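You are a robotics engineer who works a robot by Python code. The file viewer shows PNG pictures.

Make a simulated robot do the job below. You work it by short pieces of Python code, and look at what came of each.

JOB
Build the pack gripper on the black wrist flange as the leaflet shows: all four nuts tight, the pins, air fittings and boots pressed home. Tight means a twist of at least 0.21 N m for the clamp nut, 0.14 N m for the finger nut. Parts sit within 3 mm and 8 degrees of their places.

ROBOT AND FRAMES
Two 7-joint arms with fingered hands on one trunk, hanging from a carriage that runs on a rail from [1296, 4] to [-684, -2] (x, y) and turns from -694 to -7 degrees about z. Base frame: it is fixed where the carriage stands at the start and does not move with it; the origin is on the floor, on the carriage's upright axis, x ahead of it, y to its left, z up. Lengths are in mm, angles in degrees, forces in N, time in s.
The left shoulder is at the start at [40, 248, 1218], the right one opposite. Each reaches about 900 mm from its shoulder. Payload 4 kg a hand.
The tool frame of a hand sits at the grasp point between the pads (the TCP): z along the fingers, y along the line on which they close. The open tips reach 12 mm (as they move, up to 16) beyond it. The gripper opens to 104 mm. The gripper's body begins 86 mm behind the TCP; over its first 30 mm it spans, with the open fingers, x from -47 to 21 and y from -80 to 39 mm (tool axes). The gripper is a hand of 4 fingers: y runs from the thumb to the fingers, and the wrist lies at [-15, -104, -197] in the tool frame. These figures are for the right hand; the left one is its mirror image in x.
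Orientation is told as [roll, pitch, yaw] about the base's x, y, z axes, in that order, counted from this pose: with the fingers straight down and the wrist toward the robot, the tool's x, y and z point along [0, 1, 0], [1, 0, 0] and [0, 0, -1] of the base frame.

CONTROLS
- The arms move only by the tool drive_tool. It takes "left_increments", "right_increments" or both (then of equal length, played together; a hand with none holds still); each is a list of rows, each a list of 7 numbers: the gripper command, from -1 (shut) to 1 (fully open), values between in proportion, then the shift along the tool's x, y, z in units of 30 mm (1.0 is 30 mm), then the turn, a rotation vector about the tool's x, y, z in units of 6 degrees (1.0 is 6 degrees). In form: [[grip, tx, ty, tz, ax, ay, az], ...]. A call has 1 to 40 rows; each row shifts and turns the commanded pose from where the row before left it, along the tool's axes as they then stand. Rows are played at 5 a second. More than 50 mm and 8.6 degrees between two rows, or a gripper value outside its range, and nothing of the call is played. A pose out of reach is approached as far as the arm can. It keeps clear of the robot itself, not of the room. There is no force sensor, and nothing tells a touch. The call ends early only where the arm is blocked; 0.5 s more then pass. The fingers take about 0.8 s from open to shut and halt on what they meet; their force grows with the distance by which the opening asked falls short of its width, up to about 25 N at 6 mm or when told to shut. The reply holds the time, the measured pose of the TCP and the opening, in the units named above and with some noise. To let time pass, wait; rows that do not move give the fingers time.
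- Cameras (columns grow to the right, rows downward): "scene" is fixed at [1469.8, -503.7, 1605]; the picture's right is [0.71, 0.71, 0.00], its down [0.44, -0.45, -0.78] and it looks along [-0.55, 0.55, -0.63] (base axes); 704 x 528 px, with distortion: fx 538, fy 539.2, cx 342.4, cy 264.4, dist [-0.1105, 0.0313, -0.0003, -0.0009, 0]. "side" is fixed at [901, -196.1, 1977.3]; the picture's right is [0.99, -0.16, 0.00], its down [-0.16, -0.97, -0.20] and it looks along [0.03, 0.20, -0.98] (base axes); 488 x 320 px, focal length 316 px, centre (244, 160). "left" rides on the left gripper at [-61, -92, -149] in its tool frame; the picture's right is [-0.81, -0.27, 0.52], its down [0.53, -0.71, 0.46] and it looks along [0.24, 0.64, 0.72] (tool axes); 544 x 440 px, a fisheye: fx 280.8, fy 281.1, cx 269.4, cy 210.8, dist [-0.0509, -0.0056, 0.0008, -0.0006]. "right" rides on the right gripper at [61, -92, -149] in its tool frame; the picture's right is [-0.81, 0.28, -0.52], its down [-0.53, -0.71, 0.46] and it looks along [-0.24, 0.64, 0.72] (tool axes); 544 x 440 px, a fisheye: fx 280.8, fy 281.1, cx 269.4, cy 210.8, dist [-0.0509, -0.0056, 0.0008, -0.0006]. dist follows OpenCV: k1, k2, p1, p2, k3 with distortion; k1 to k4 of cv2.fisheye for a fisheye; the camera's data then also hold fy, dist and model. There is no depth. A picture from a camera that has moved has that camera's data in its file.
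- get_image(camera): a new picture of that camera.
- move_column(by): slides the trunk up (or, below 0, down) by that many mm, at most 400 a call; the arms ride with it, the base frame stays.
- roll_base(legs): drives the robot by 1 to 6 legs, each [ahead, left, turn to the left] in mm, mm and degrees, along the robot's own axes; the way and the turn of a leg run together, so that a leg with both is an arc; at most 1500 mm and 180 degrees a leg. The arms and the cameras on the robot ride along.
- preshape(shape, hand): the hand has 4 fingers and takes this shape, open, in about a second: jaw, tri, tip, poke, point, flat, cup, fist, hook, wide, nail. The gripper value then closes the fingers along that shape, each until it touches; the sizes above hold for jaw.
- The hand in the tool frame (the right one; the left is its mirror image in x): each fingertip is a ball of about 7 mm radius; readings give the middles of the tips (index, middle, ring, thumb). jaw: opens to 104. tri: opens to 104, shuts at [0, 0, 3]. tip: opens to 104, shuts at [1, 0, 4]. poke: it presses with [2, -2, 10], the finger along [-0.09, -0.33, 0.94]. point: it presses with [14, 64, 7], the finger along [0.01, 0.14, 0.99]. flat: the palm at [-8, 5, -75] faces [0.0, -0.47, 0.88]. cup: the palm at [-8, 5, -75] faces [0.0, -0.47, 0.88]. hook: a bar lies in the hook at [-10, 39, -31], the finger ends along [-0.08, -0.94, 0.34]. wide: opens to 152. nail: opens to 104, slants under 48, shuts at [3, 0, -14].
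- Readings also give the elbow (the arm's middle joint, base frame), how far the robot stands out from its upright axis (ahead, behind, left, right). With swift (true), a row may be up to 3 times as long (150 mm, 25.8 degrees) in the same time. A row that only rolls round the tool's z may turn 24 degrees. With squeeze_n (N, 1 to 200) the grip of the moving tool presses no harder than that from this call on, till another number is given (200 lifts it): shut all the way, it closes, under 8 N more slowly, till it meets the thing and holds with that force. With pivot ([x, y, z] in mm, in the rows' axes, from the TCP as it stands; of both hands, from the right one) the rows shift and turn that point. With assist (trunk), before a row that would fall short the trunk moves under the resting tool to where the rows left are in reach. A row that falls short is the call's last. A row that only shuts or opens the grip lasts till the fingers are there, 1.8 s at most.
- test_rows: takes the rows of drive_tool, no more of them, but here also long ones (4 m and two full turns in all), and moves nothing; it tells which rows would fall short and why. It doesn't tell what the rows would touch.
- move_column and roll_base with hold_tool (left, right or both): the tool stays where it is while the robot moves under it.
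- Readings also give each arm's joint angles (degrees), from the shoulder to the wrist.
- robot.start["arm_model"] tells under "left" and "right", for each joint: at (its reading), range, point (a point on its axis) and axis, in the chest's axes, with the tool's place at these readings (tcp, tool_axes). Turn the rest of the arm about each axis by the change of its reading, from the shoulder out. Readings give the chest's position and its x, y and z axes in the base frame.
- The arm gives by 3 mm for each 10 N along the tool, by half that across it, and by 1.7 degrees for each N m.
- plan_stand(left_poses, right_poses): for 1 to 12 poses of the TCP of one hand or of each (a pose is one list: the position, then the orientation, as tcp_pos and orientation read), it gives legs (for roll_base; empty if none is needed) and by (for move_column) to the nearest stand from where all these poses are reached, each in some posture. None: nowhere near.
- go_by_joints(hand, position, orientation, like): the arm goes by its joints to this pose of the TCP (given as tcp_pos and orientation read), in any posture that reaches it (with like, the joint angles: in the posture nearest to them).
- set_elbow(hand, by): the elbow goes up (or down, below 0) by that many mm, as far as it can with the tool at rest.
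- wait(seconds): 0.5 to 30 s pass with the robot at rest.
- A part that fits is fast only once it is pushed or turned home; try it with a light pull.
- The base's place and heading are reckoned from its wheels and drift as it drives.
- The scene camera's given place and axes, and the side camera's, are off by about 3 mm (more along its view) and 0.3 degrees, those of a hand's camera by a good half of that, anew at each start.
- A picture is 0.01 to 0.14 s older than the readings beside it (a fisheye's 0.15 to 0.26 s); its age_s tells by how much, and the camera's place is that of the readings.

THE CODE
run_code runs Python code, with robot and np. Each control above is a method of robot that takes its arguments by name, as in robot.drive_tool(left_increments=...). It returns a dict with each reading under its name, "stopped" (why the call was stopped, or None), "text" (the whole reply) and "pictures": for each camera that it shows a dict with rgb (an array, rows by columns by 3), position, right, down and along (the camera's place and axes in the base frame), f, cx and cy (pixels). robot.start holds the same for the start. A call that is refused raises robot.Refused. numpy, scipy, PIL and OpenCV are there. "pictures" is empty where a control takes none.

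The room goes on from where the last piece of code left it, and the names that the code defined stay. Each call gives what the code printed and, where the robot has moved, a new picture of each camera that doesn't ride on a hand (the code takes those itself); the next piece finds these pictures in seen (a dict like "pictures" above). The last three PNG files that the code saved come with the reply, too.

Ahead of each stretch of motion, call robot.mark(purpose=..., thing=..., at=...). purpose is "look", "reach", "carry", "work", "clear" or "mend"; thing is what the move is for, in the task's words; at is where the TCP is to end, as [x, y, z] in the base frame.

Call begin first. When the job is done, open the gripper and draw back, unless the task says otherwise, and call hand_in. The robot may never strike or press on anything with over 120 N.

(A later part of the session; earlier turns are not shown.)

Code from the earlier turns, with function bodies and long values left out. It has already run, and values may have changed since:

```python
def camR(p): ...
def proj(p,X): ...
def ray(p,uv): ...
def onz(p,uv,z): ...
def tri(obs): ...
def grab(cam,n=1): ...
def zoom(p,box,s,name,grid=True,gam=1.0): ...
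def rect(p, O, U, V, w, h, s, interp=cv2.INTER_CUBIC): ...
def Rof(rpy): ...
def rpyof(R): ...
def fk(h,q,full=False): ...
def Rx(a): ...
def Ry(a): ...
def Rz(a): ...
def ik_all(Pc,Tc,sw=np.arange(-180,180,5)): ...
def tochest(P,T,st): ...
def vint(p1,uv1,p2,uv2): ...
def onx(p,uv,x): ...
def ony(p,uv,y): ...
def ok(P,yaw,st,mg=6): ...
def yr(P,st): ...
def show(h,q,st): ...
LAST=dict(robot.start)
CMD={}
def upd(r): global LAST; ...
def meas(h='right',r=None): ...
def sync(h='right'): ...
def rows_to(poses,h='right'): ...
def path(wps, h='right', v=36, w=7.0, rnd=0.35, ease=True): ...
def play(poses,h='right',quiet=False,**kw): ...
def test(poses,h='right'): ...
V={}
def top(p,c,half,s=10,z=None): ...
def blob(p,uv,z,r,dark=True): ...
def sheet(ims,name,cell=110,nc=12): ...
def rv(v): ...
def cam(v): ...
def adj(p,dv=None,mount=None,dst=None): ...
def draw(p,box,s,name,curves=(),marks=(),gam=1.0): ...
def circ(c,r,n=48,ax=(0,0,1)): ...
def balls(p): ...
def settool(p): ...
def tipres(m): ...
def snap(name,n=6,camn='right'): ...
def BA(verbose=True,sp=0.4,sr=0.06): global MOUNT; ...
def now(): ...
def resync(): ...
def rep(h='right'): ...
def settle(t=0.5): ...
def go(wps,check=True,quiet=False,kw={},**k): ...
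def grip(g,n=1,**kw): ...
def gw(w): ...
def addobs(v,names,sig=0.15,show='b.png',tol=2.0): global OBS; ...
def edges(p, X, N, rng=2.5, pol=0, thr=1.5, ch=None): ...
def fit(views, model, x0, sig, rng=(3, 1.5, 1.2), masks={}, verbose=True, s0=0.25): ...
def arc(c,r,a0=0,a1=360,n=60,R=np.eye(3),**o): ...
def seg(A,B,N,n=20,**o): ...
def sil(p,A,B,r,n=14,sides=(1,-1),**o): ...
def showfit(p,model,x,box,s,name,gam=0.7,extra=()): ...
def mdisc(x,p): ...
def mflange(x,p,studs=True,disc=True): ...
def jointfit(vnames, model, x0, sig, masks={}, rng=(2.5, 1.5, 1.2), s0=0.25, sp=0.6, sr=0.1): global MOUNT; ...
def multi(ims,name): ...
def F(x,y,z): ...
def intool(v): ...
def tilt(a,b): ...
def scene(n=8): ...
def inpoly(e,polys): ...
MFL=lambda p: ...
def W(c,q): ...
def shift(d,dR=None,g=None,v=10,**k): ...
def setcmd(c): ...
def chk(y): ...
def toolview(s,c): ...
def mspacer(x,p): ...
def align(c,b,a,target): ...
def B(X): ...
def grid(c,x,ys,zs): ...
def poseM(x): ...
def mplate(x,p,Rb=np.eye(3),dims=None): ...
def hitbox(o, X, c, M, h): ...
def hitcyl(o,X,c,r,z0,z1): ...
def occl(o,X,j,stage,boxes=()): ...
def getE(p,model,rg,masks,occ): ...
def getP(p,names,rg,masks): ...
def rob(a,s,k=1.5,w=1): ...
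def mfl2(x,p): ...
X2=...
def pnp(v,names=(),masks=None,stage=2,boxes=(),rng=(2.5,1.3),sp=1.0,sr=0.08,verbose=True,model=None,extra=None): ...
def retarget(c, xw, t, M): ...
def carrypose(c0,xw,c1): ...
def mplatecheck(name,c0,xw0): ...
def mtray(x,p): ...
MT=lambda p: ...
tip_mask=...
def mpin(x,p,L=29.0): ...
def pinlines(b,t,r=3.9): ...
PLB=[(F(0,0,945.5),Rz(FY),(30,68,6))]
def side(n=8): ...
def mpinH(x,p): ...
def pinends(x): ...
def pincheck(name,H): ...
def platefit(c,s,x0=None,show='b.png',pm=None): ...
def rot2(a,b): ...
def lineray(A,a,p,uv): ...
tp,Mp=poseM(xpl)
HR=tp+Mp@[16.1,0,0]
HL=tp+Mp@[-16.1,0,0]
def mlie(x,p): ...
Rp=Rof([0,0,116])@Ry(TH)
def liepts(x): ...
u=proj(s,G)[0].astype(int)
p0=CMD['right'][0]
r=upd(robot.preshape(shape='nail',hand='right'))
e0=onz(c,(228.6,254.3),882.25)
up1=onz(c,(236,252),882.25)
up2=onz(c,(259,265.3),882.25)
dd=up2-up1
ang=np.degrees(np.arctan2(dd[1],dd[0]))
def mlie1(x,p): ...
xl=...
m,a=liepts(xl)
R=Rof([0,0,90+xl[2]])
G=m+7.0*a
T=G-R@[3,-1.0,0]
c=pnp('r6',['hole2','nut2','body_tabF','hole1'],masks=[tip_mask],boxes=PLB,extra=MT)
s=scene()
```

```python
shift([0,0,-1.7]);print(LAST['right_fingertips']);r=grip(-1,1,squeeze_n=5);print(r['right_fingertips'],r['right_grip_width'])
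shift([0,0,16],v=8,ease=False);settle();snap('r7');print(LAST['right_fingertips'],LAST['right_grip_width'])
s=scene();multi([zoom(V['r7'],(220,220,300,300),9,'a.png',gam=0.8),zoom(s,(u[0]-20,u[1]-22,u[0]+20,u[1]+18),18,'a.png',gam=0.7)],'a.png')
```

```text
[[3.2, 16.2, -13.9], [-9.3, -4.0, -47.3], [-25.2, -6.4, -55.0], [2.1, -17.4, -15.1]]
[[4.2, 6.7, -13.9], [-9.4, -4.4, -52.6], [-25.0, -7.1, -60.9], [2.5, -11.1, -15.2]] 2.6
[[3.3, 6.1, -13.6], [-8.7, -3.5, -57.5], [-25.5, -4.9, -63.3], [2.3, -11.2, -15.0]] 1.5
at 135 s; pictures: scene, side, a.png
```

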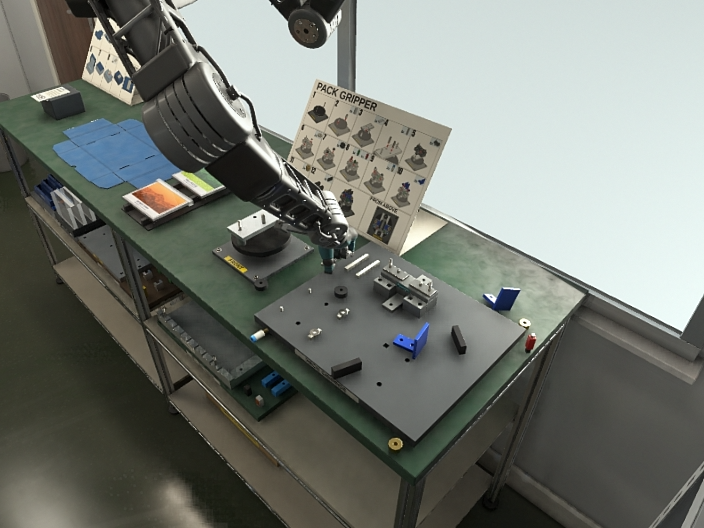

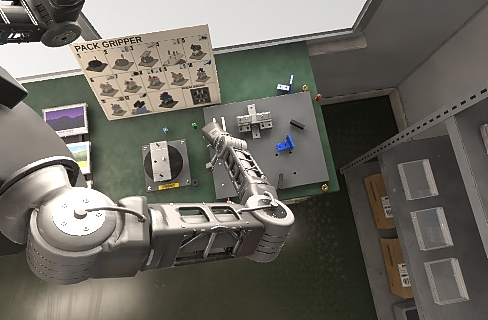

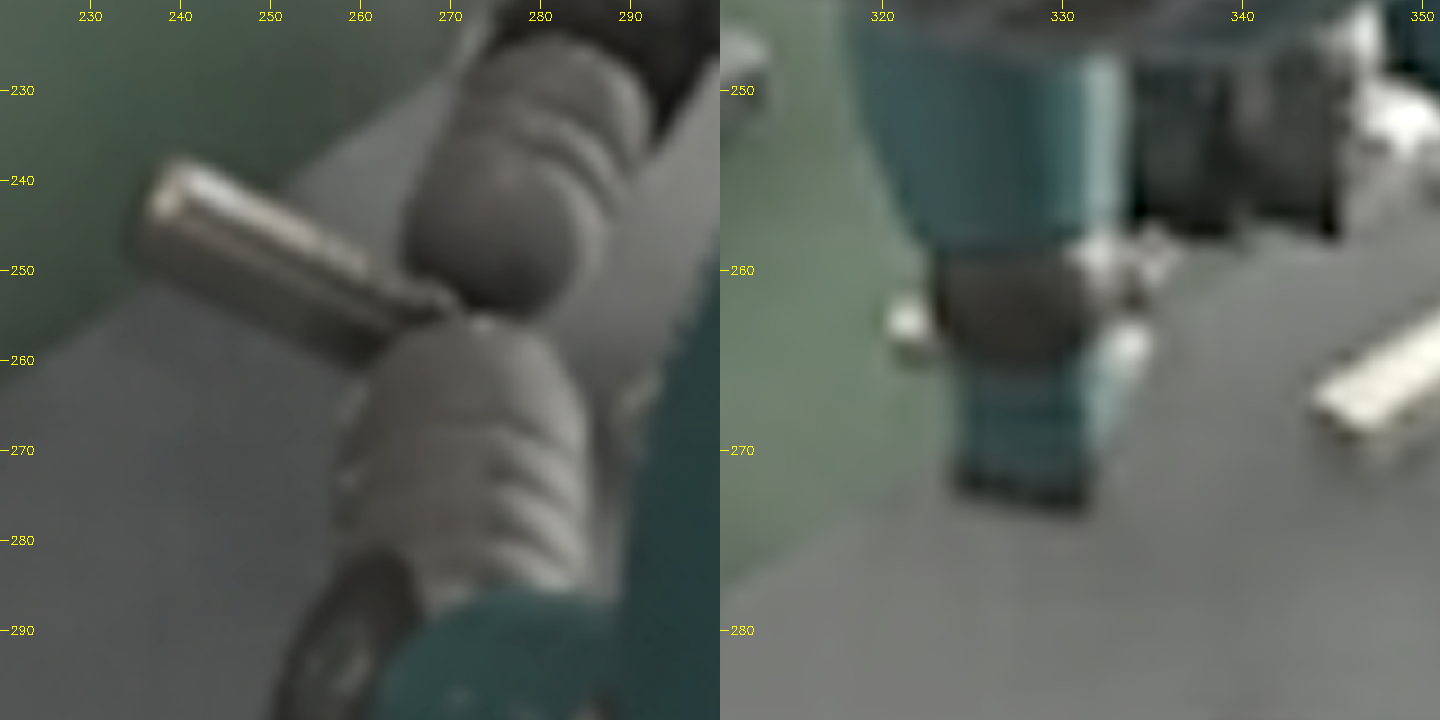

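```python
pt=intool('r7');hb=onz(pt,(236.3,244),-10.0);print('free end in tool',hb)
Ri=Rof([0,0,100])@Ry(-90);T=HL+[0,0,12]-Ri@hb;p0,R0_,g=CMD['right'];print(T)
wps=[(p0+[-4,-2,45],Rof([0,0,116])@Ry(-6),-1),([775,92,1000],Rof([0,0,110])@Ry(-42),-1),([700,66,1025],Rof([0,0,103])@Ry(-80),-1),(T+[6,1,32],Ri,-1),(T+[0,0,16],Ri,-1),(T,Ri,-1)]
ps=path(wps,v=24,w=6);test(ps);print(len(ps))
o=ik_all(*tochest(T,Ri,(490.4,37.3,1540)));print(o[(o[:,11]==0)&(np.abs(o[:,1])<90)][::3])
```

```text
free end in tool [ 25.8   -6.08 -10.  ]
[652.72  63.46 988.38]
every row is in reach
right fingertips at the last pose, as now bent (base frame): [[641.0, 67.0, 984.0], [599.0, 51.0, 996.0], [592.0, 48.0, 1013.0], [642.0, 50.0, 986.0]]
19
[[  15.6     8.55 -131.33   73.06  -66.77 -112.5    36.56  107.59 -273.73 -317.79    2.5     0.  ]
 [   7.85   13.81 -117.99   73.06  -79.91 -104.28   33.97   69.58 -299.42 -320.5    10.72    0.  ]
 [  -1.11   17.12 -103.77   73.06  -92.33  -95.73   33.38   26.46 -315.26 -318.66   19.27    0.  ]
 [ -10.75   18.15  -89.02   73.06 -104.62  -87.25   34.64  -18.82 -320.15 -312.39   27.75    0.  ]
 [ -20.34   16.81  -74.31   73.06 -117.3   -79.24   37.73  -63.17 -313.76 -302.13   35.76    0.  ]
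 [ -29.16   13.23  -60.19   73.06 -130.85  -72.13   42.69 -103.57 -296.53 -288.56   33.15    0.  ]
 [ -36.72    7.73  -46.98   73.06 -145.59  -66.42   49.52 -137.27 -269.63 -272.63   18.41    0.  ]
 [ -42.78    0.73  -34.71   73.06 -161.58  -62.6    58.03 -161.98 -234.9  -255.41    2.42    0.  ]]
at 135 s; pictures: scene, side
```

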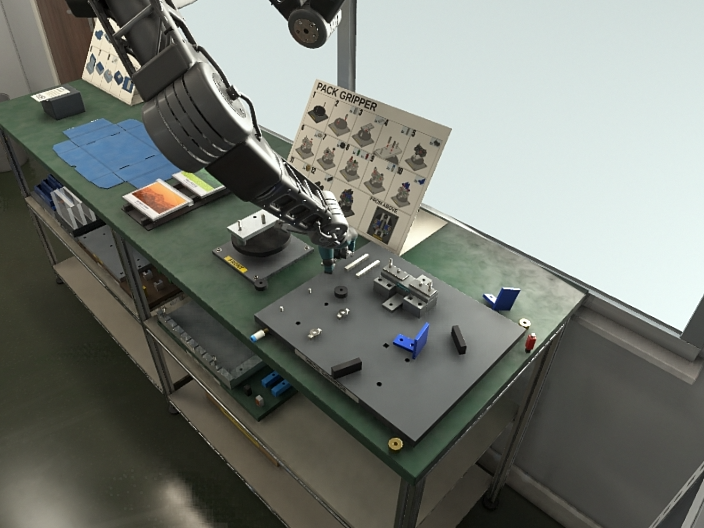

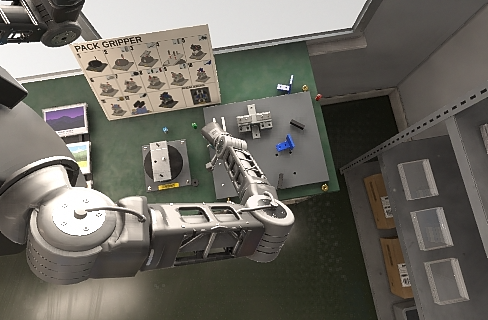

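```python
robot.mark(purpose='carry',thing='pin',at=list(T))
r=play(ps[:-3]);assert not r['stopped']
print(LAST['right_fingertips'],LAST['right_elbow'])
r=play(ps[-3:],quiet=True);settle();rep()
snap('r8');zoom(V['r8'],(0,0,544,440),2,'b.png',gam=0.8);s=scene();zoom(s,(215,170,300,250),12,'a.png',gam=0.8);
```

```text
t 139.1 tcp [ 683.31   66.29 1021.02] rpy [-84.79   0.27 101.72] err [ 1.9   0.99 -1.9 ] [-0.14 -0.32  0.07] w 1.1 q [-23.5, 25.6, -70.3, 90.7, -113.4, -69.2, 33.2] Lelb [519.7, 366.5, 1286.5] chest z 1540.4
  tips [[3.3, 6.1, -13.6], [-8.7, -3.5, -57.5], [-25.5, -4.9, -63.3], [2.3, -11.2, -15.0]]
[[3.3, 6.1, -13.6], [-8.7, -3.5, -57.5], [-25.5, -4.9, -63.3], [2.3, -11.2, -15.0]] [653.3, -329.9, 1257.9]
t 140.5 tcp [654.7   64.9  987.62] rpy [-90.19   0.17  99.97] err [ 1.98  1.44 -0.76] [-0.13 -0.21 -0.03] w 1.1 q [-21.5, 16.6, -72.4, 73.0, -119.2, -78.3, 38.2] Lelb [519.7, 366.5, 1286.5] chest z 1540.3
  tips [[3.3, 6.1, -13.6], [-8.7, -3.5, -57.5], [-25.5, -4.9, -63.3], [2.3, -11.2, -15.0]]
at 141 s; pictures: scene, side, b.png, a.png
```

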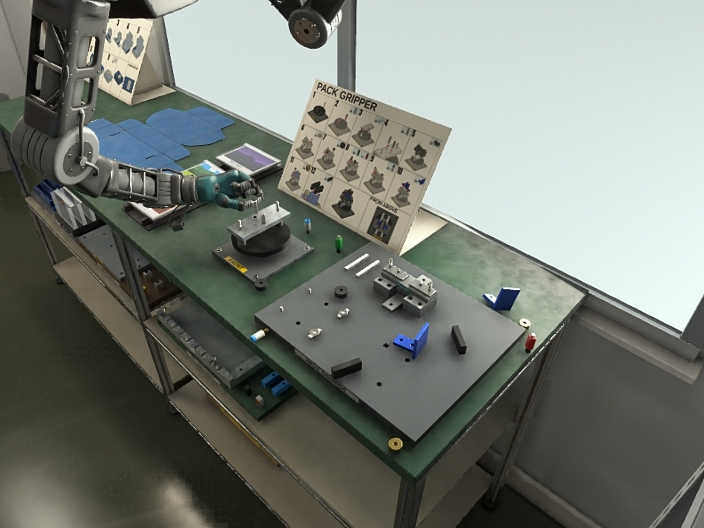

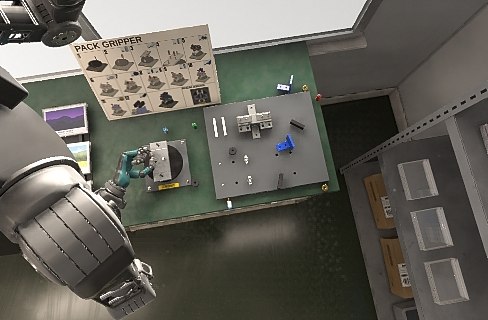

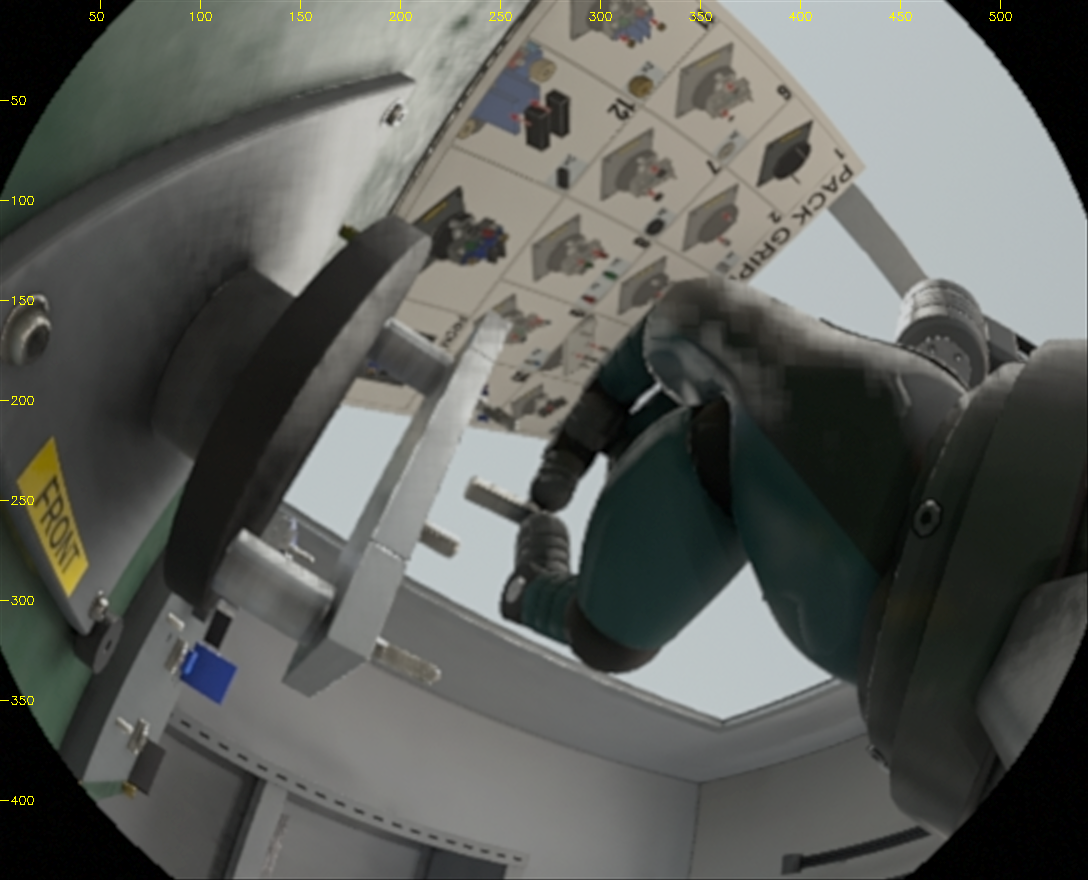

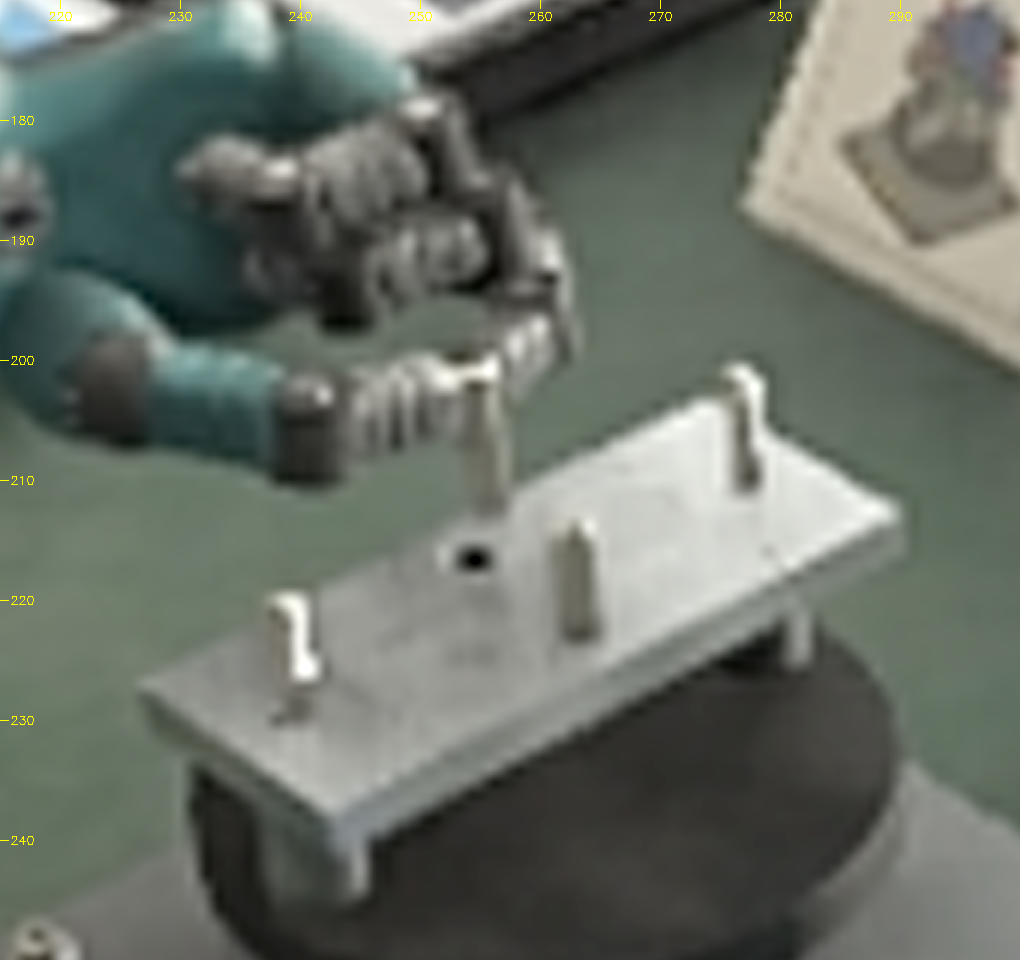

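```python
def mside(p):
    L=lambda a:tp+Mp@np.array(a,float);out=mfl2(X2,p)[-8:-4]
    out+=[seg(L([-28,-60,0]),L([-28,20,0]),Mp@[0,0,1],30,pol=1,thr=4),seg(L([-26,-66,0]),L([24,-66,0]),Mp@[0,0,1],16,thr=5)]
    out+=sil(p,HR+[0,0,12],HR+[0,0,19],3.85,10,pol=1)+sil(p,F(0,-52.05,962),F(0,-52.05,973),2.85,10,pol=-1)+sil(p,F(0,-52.05,916),F(0,-52.05,937),9.1,10,thr=6)
    return out
c=pnp('r8',masks=[],model=lambda p:[],extra=mside,rng=(3,2,1.3),sp=1.5)
def mpinS(x,p):
    b=np.array(x[:3]);M=tilt(x[3],x[4]);a=M[:,2]
    if 'tcp' in p: return sil(p,b+2.5*a,b+17*a,3.85,14,pol=1)+[seg(b-2*np.cross(a,ray(p,proj(p,b)[0])),b+2*np.cross(a,ray(p,proj(p,b)[0])),-a,6,pol=1)]
    return sil(p,b+6*a,b+17*a,3.85,12,thr=3)+[arc(b+29.1*a,3.4,0,360,16,M,pol=-1,thr=20)]
xb=fit([c,s],mpinS,[*W(c,hb),0,0],[3,3,2,8,8],rng=(3,2,1.2));print('bottom-hole',xb[:3]-HL)
multi([draw(c,(150,190,300,350),6,'a.png',[q[0] for q in mside(c)]+[(q[0],(0,255,0)) for q in mpinS(xb,c)],gam=0.9),showfit(s,mpinS,xb,(240,192,270,227),26,'a.png',0.9)],'a.png')
```

```text
r8 dv [ 0.14 -0.1   1.    0.03  0.04  0.04] sd [0.16 0.1  0.07] edges 131 0.23 pts {} tcp [654.84  64.8  988.62] rpy [-90.16   0.13 100.01]
fit [648.13  59.25 961.84   7.69  -5.04] sd [0.54 0.46 0.23 1.65 1.78] n [6, 3, 5, 12, 12, 14] med|r| [0.35, 0.54, 0.23, 0.35, 0.38, 0.12]
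bottom-hole [ 4.21  3.51 11.26]
at 141 s; pictures: a.png
```

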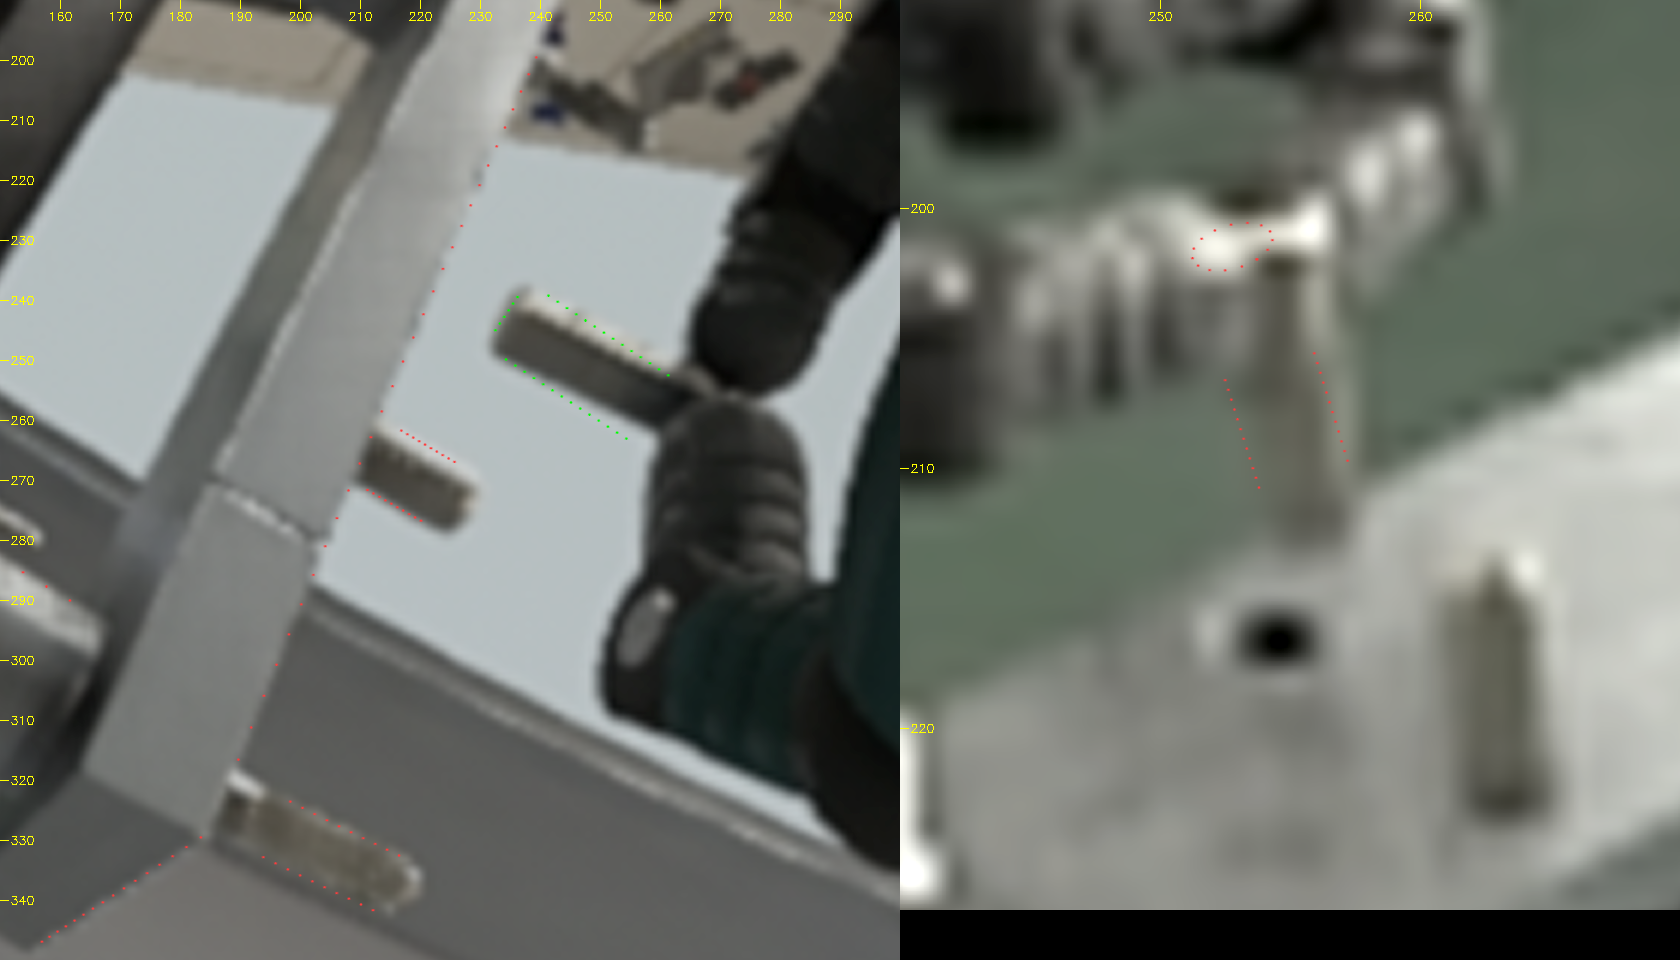

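```python
def mpinS(x,p):
    b=np.array(x[:3]);M=tilt(x[3],x[4]);a=M[:,2]
    if 'tcp' in p:
        w=np.cross(a,(b-p['position'])/np.linalg.norm(b-p['position']));w/=np.linalg.norm(w)
        S_=sil(p,b+2.5*a,b+17*a,3.85,14,pol=1);S_.sort(key=lambda q:-proj(p,q[0])[:,1].mean());S_[1][2].clear();S_[1][2].update(ch=(-1,0,1),thr=4)
        return S_+[seg(b-2*w,b+2*w,-a,6,pol=1)]
    return sil(p,b+7*a,b+19*a,3.85,12,ch=(-1,1,0),thr=1.5)
b0,e=tri([(c,(235,243.3)),(s,(255.9,212.2))]);t0,e2=tri([(c,(270,259.5)),(s,(254.6,203))]);print(b0,e,t0,e2);a0=(t0-b0)/np.linalg.norm(t0-b0)
xb=fit([c,s],mpinS,[*b0,-np.degrees(a0[1]),np.degrees(a0[0])],[1,1,1,3,3],rng=(1.5,1.0));print('bottom-hole',xb[:3]-HL,'in tool',c['R'].T@(xb[:3]-c['tcp']),c['R'].T@tilt(xb[3],xb[4])[:,2])
multi([draw(c,(205,225,285,290),12,'a.png',[q[0] for q in mpinS(xb,c)],gam=0.9),showfit(s,mpinS,xb,(240,192,270,227),26,'a.png',0.9)],'a.png')
```

```text
[648.    58.7  962.51] [array([ 0.1, -0. ]), array([0. , 0.1])] [645.59  59.51 985.57] [array([-1.2, -0.1]), array([-0.1, -0.3])]
fit [648.71  59.   961.75  -1.82  -6.4 ] sd [0.42 0.37 0.18 1.56 1.79] n [14, 13, 6, 12, 11] med|r| [0.06, 0.15, 0.05, 0.17, 0.14]
bottom-hole [ 4.78  3.26 11.18] in tool [26.85 -4.58 -7.12] [-0.99  0.05 -0.1 ]
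at 141 s; pictures: a.png
```

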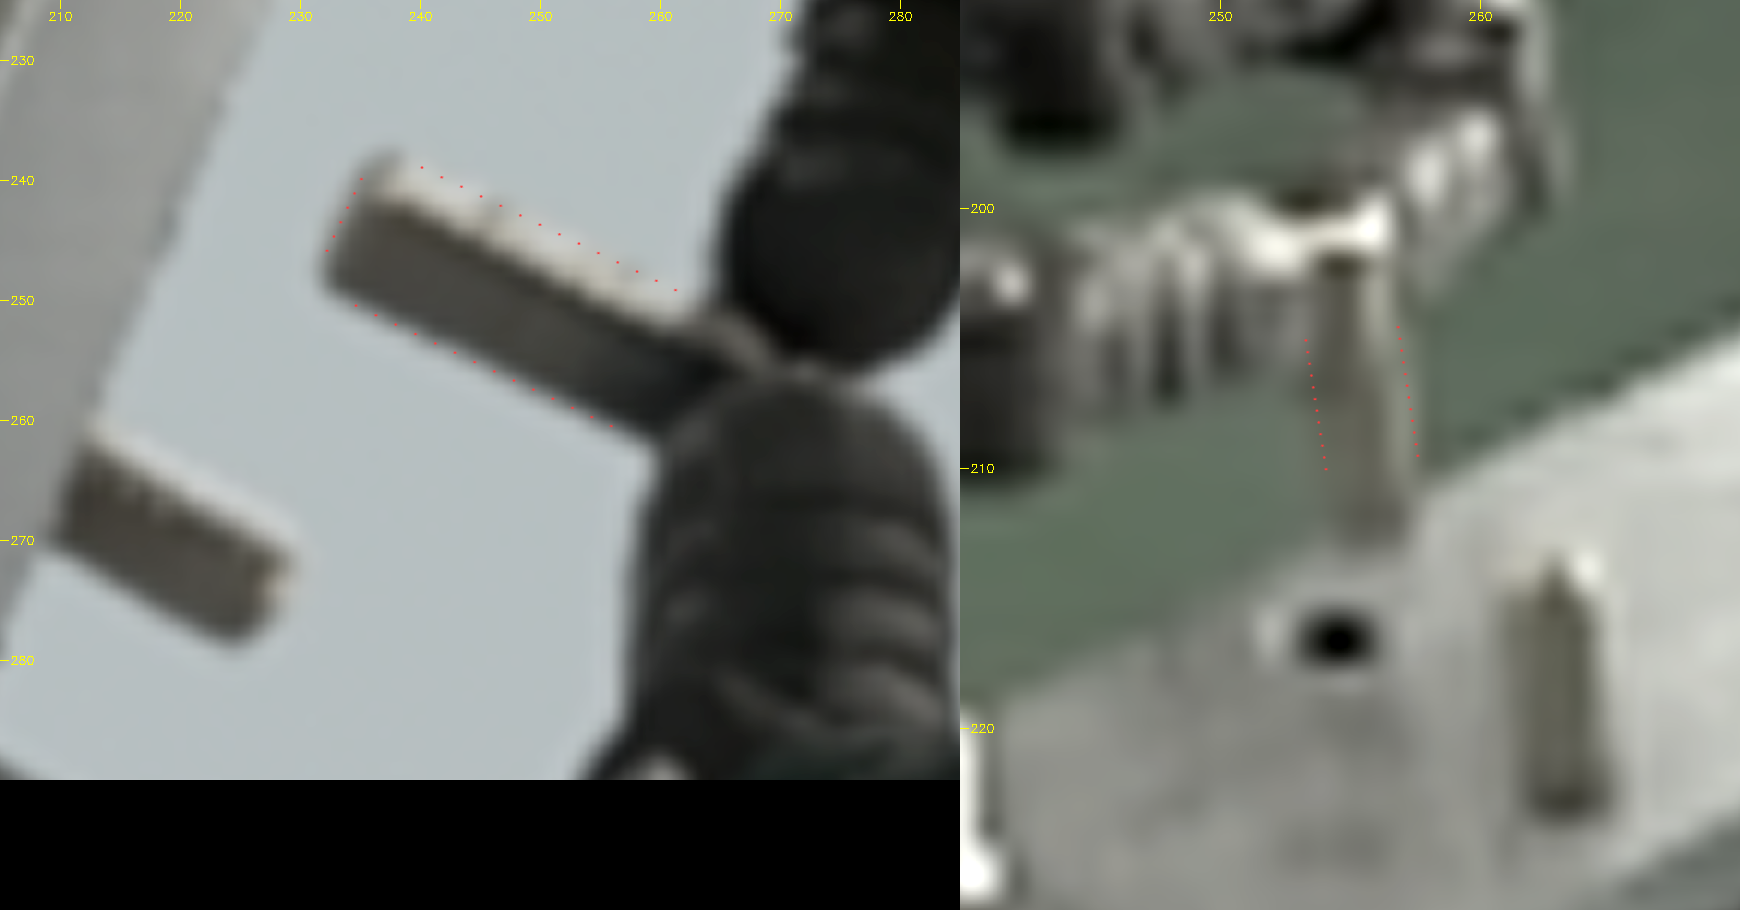

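```python
import inspect
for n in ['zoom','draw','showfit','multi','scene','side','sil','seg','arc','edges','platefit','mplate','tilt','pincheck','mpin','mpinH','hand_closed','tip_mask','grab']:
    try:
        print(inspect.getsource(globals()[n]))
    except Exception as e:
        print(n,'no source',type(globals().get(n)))
print(LAST['right_fingertips'], LAST['right_grip_width'])
from PIL import Image
Image.fromarray(V['r8']['rgb']).resize((1088,880),Image.LANCZOS).save('a.png')
s=scene()
zoom(s,HL+[0,0,20],60,'b.png') if False else None
```

```text
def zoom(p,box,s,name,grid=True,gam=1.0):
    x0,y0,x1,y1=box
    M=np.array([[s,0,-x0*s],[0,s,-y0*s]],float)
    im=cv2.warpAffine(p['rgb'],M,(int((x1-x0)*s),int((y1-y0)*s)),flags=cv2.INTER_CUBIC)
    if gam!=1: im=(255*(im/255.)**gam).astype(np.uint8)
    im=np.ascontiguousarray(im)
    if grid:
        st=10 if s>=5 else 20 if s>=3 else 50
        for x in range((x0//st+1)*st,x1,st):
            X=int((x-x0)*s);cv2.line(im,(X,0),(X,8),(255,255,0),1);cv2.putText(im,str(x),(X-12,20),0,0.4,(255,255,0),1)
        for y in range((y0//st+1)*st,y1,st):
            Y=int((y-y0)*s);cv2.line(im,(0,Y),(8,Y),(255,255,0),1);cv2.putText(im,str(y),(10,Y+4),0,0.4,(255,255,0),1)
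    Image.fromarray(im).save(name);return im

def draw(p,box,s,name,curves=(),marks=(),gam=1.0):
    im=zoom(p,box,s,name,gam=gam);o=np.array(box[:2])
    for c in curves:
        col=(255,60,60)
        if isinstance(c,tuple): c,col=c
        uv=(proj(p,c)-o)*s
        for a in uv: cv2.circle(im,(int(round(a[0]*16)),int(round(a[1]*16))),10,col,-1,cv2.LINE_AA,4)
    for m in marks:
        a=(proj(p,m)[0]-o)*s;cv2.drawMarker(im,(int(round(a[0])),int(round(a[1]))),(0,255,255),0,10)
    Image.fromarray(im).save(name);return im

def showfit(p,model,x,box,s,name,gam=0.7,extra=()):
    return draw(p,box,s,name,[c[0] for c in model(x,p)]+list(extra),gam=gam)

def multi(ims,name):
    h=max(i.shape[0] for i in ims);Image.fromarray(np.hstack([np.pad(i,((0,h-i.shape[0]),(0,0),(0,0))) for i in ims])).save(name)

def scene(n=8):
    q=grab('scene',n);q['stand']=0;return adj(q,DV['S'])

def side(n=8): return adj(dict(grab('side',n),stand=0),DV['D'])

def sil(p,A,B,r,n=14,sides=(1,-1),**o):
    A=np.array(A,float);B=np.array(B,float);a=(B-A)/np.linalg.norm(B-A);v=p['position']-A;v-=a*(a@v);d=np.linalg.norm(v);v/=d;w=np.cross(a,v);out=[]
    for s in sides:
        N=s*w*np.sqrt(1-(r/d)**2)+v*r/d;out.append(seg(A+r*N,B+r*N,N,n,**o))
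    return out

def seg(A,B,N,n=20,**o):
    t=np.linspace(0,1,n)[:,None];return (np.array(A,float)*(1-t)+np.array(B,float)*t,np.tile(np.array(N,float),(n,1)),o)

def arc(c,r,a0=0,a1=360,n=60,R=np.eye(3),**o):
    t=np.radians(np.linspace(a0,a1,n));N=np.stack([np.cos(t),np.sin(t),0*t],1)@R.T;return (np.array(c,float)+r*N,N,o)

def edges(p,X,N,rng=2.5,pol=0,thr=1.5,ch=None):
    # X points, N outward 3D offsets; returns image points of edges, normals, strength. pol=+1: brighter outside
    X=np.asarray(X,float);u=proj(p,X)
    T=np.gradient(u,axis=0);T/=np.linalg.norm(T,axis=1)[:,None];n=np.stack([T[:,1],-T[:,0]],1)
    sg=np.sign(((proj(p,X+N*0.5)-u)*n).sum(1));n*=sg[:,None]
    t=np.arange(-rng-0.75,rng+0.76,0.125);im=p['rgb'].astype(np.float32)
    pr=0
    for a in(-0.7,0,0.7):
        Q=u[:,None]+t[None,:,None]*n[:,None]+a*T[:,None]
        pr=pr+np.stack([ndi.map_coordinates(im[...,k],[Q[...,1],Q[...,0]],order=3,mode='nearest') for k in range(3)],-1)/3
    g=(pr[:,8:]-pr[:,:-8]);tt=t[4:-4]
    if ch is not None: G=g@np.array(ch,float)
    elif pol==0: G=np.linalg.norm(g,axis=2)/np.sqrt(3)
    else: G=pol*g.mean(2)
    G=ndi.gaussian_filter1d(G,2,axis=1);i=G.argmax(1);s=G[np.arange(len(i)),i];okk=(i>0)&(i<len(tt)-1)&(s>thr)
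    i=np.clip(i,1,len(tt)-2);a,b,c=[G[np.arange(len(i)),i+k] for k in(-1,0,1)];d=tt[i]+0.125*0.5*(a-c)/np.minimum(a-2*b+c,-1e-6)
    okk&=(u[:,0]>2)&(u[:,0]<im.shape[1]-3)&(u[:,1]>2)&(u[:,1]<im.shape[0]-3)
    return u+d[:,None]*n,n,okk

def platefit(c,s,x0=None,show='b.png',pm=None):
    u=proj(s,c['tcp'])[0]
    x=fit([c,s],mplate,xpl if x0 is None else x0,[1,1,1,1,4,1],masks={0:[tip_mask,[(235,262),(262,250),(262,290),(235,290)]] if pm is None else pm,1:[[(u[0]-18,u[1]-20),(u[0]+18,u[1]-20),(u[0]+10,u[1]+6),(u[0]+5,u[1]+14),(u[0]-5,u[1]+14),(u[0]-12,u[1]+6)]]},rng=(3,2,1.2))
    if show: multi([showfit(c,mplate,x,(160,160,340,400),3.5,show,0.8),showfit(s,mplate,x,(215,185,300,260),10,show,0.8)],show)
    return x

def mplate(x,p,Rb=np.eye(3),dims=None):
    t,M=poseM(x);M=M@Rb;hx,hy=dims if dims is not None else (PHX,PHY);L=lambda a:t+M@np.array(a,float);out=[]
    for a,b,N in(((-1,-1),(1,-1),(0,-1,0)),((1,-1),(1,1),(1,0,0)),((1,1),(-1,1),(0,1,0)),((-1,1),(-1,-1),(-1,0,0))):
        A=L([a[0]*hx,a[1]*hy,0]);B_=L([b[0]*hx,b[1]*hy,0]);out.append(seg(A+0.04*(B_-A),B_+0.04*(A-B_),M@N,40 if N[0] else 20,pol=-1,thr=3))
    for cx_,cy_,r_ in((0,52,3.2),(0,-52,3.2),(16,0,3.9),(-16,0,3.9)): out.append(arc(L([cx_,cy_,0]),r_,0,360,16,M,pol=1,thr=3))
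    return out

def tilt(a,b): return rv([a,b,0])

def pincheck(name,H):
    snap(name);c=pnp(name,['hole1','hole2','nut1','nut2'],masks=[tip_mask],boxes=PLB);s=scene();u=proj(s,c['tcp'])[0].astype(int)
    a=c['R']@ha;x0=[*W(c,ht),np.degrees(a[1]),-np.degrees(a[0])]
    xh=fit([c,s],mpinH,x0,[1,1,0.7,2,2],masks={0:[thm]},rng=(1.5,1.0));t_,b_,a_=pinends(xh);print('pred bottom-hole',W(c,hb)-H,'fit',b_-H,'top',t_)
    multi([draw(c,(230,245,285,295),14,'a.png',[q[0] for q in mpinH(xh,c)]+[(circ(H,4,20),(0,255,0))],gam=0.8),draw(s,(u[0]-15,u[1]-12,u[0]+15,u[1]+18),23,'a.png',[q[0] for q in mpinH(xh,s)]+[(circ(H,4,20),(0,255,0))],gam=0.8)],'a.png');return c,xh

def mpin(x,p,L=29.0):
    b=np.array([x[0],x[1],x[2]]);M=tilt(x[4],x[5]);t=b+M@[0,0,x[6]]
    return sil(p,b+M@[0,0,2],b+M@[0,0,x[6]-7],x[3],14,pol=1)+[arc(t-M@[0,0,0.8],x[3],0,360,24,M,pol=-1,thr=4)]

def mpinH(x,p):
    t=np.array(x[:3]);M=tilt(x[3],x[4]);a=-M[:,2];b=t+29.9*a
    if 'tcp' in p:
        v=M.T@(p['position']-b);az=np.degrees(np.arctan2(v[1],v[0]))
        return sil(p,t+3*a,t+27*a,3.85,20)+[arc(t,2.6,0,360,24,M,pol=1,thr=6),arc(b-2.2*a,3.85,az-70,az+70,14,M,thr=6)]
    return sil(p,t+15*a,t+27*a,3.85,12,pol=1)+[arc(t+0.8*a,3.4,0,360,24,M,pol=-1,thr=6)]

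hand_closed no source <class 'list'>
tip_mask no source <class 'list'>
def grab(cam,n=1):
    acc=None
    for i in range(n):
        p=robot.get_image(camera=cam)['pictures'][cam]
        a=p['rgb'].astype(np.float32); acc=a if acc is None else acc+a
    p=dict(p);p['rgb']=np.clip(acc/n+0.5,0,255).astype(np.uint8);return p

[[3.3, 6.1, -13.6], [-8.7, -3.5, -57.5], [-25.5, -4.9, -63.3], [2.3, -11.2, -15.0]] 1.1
at 141 s; pictures: a.png
```

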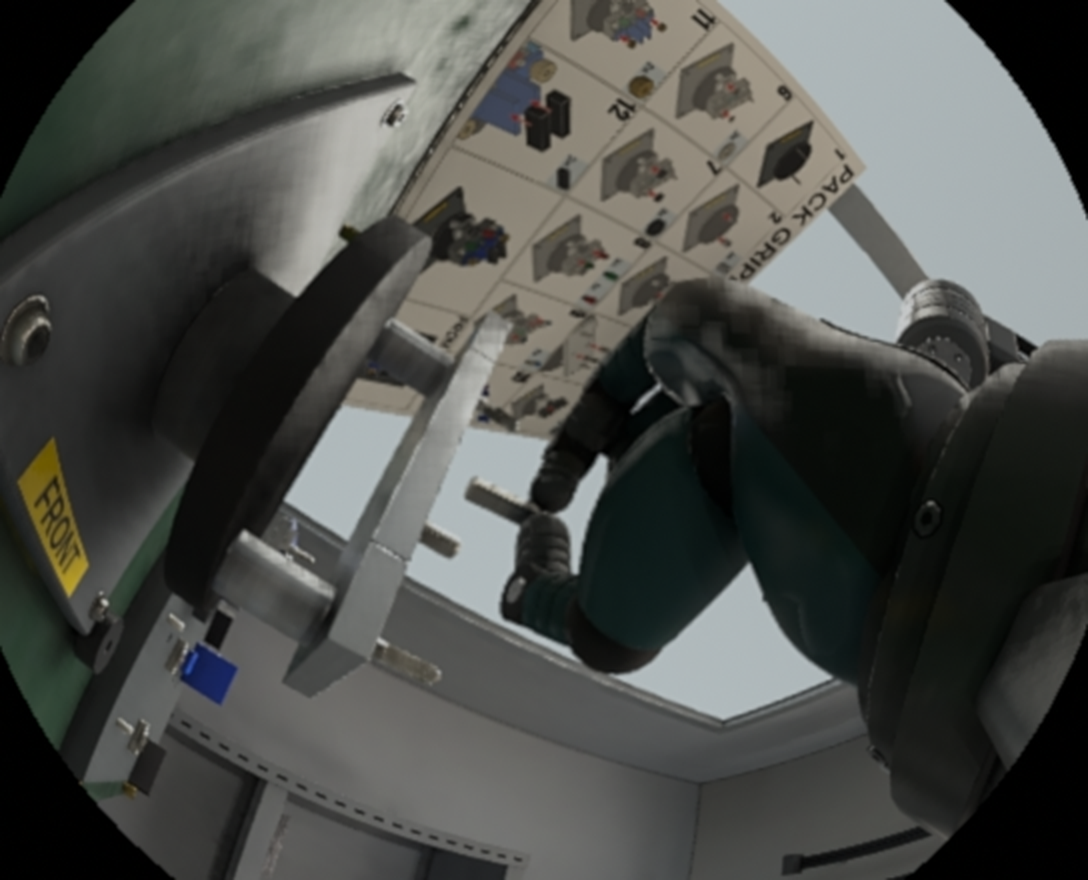

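```python
s=scene(12);sd_=side(12)
snap('r8b',10);c=pnp('r8b',masks=[],model=lambda p:[],extra=mside,rng=(3,2,1.3),sp=1.5)
xb2=fit([c,s],mpinS,xb,[1,1,1,3,3],rng=(1.5,1.0))
u=proj(s,xb2[:3])[0].astype(int);u2=proj(sd_,xb2[:3])[0].astype(int)
multi([draw(c,(200,215,290,295),10,'a.png',[q[0] for q in mpinS(xb2,c)]+[(circ(HL,4,20),(0,255,0))],gam=0.8),draw(s,(u[0]-25,u[1]-25,u[0]+25,u[1]+20),17,'a.png',[q[0] for q in mpinS(xb2,s)]+[(circ(HL,4,20),(0,255,0))],gam=0.7)],'a.png')
zoom(s,(u[0]-25,u[1]-25,u[0]+25,u[1]+20),17,'b.png',gam=0.7)
draw(sd_,(u2[0]-40,u2[1]-30,u2[0]+40,u2[1]+30),12,'c.png',[(circ(HL,4,20),(0,255,0)),(circ(HR,4,20),(0,255,0))],gam=0.8);
```

```text
r8b dv [ 0.15 -0.1   1.    0.03  0.04  0.04] sd [0.16 0.1  0.07] edges 131 0.22 pts {} tcp [654.85  64.8  988.62] rpy [-90.15   0.13 100.01]
fit [648.52  58.84 961.7   -2.29  -6.03] sd [0.43 0.38 0.18 1.52 1.75] n [14, 14, 6, 12, 12] med|r| [0.06, 0.18, 0.08, 0.07, 0.45]
at 141 s; pictures: a.png, b.png, c.png
```

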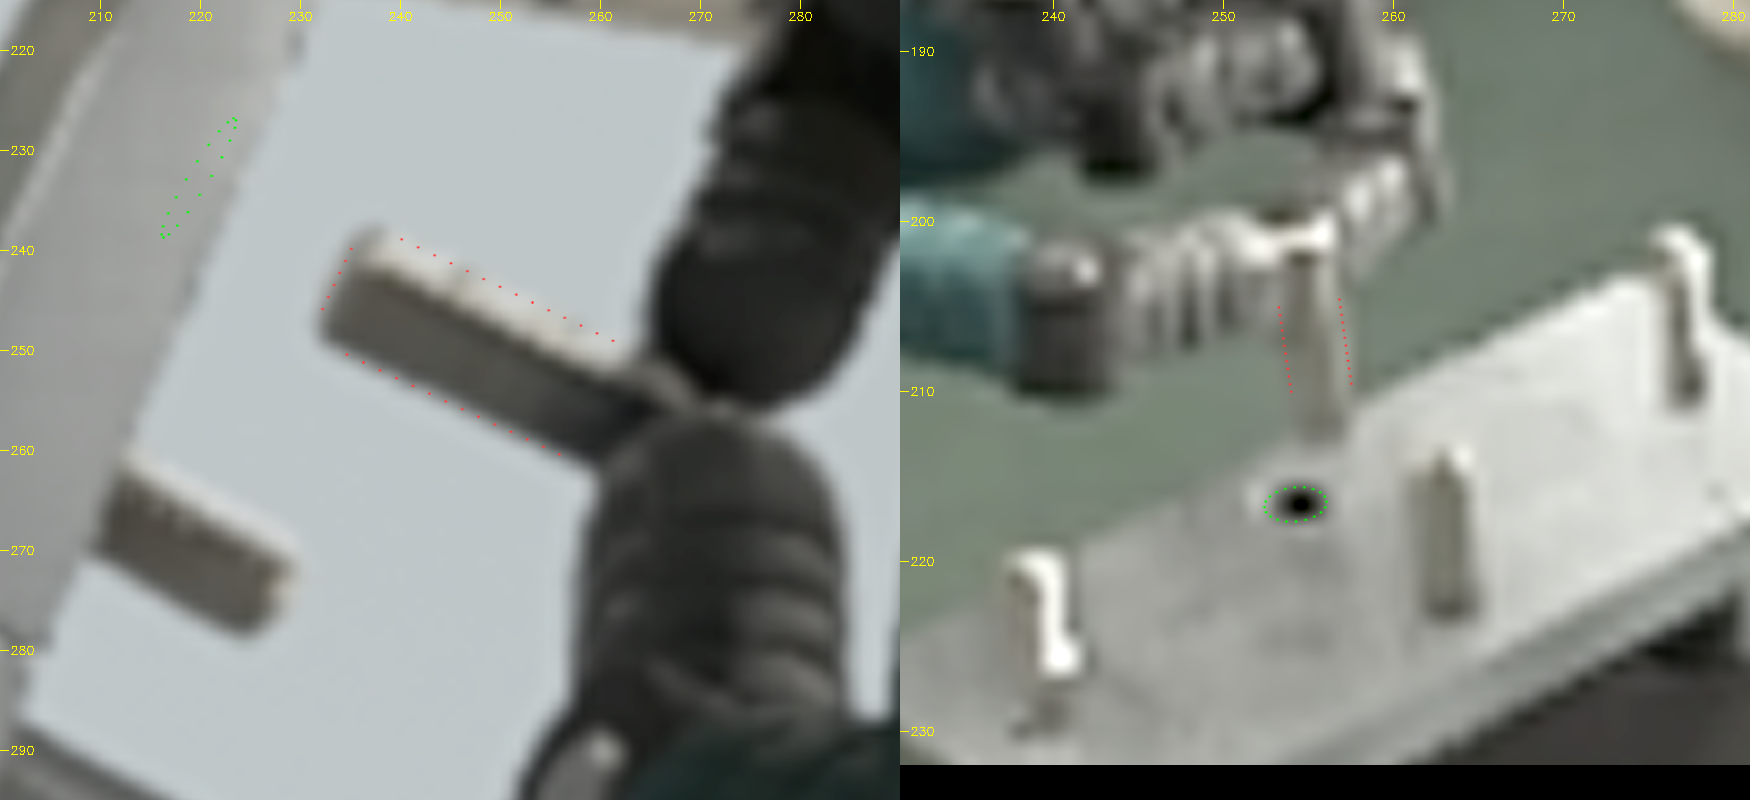

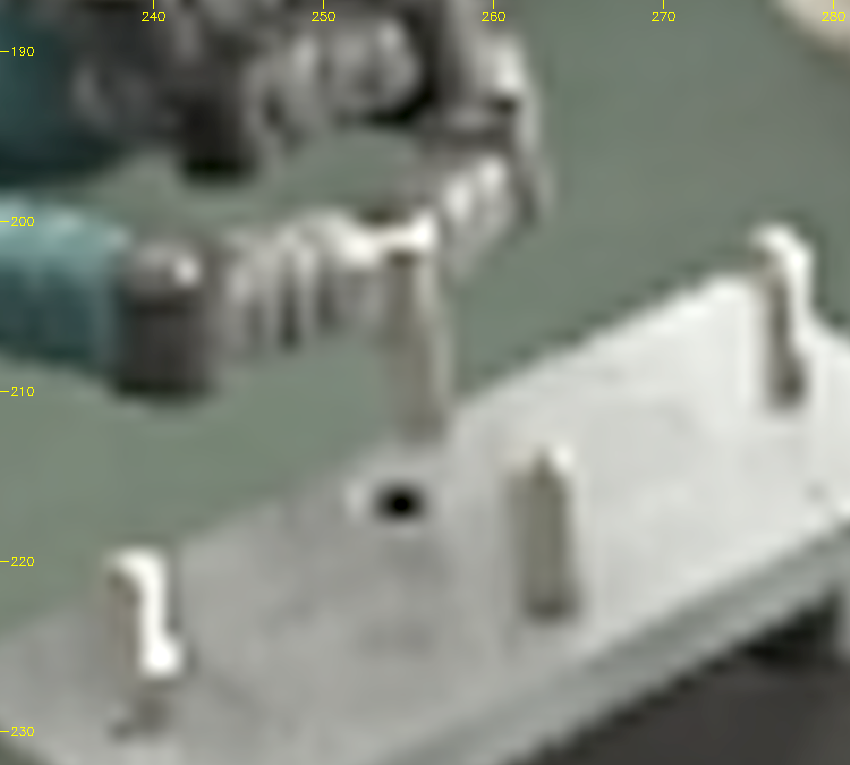

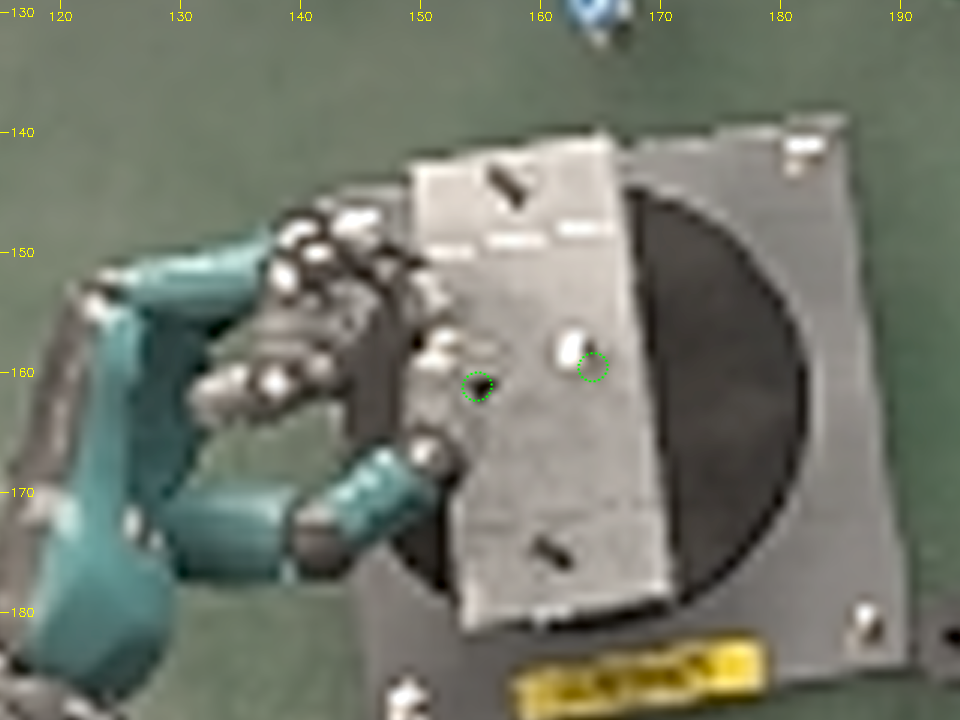

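```python
setcmd(c)
def pinpose(c,x,bt,ab):
    # tool pose that puts pin (fit x) with bottom at bt and tilt ab
    dR=tilt(*ab)@tilt(x[3],x[4]).T
    return np.array(bt)+dR@(c['tcp']-np.array(x[:3])),dR@c['R']
def pinS(name,x0=None,show=True):
    global c,s
    snap(name,8);c=pnp(name,masks=[],model=lambda p:[],extra=mside,rng=(3,2,1.3),sp=1.5);s=scene(10)
    if x0 is None:
        a=c['R']@pa_t;x0=[*W(c,pb_t),-np.degrees(a[1]),np.degrees(a[0])]
    print('pred',np.array(x0)-[*HL,0,0])
    x=fit([c,s],mpinS,x0,[0.7,0.7,0.7,2,2],rng=(1.5,1.0));print('fit-HL',x-[*HL,0,0])
    u=proj(s,HL+[0,0,12])[0].astype(int)
    if show: multi([draw(c,(195,205,295,295),9,'a.png',[q[0] for q in mpinS(x,c)]+[(circ(HL,4,20),(0,255,0))],gam=0.8),draw(s,(u[0]-25,u[1]-25,u[0]+25,u[1]+20),17,'a.png',[q[0] for q in mpinS(x,s)]+[(circ(HL,4,20),(0,255,0))],gam=0.7)],'a.png')
    return x
pb_t=c['R'].T@(xb2[:3]-c['tcp']);pa_t=c['R'].T@tilt(xb2[3],xb2[4])[:,2]
p_,R_=pinpose(c,xb2,HL+[0,0,2.5],(0,-5))
robot.mark(purpose='carry',thing='pin',at=[float(v) for v in p_-[0,0,4.5]])
go([(p_,R_,-1)],v=6,w=2,quiet=True);settle()
xq=pinS('r9')
```

```text
r9 dv [ 0.66  0.21  0.11 -0.04  0.03  0.03] sd [0.16 0.09 0.06] edges 132 0.2 pts {} tcp [650.74  60.64 979.78] rpy [-89.49  -2.1  100.07]
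pred [ 0.01 -0.08  2.2  -0.2  -4.99]
fit [643.73  55.57 953.17  -0.11  -4.49] sd [0.35 0.31 0.29 1.18 1.32] n [14, 14, 3, 12, 12] med|r| [0.07, 0.19, 0.45, 0.31, 0.36]
fit-HL [-0.2  -0.16  2.6  -0.11 -4.49]
at 142 s; pictures: scene, side, a.png
```

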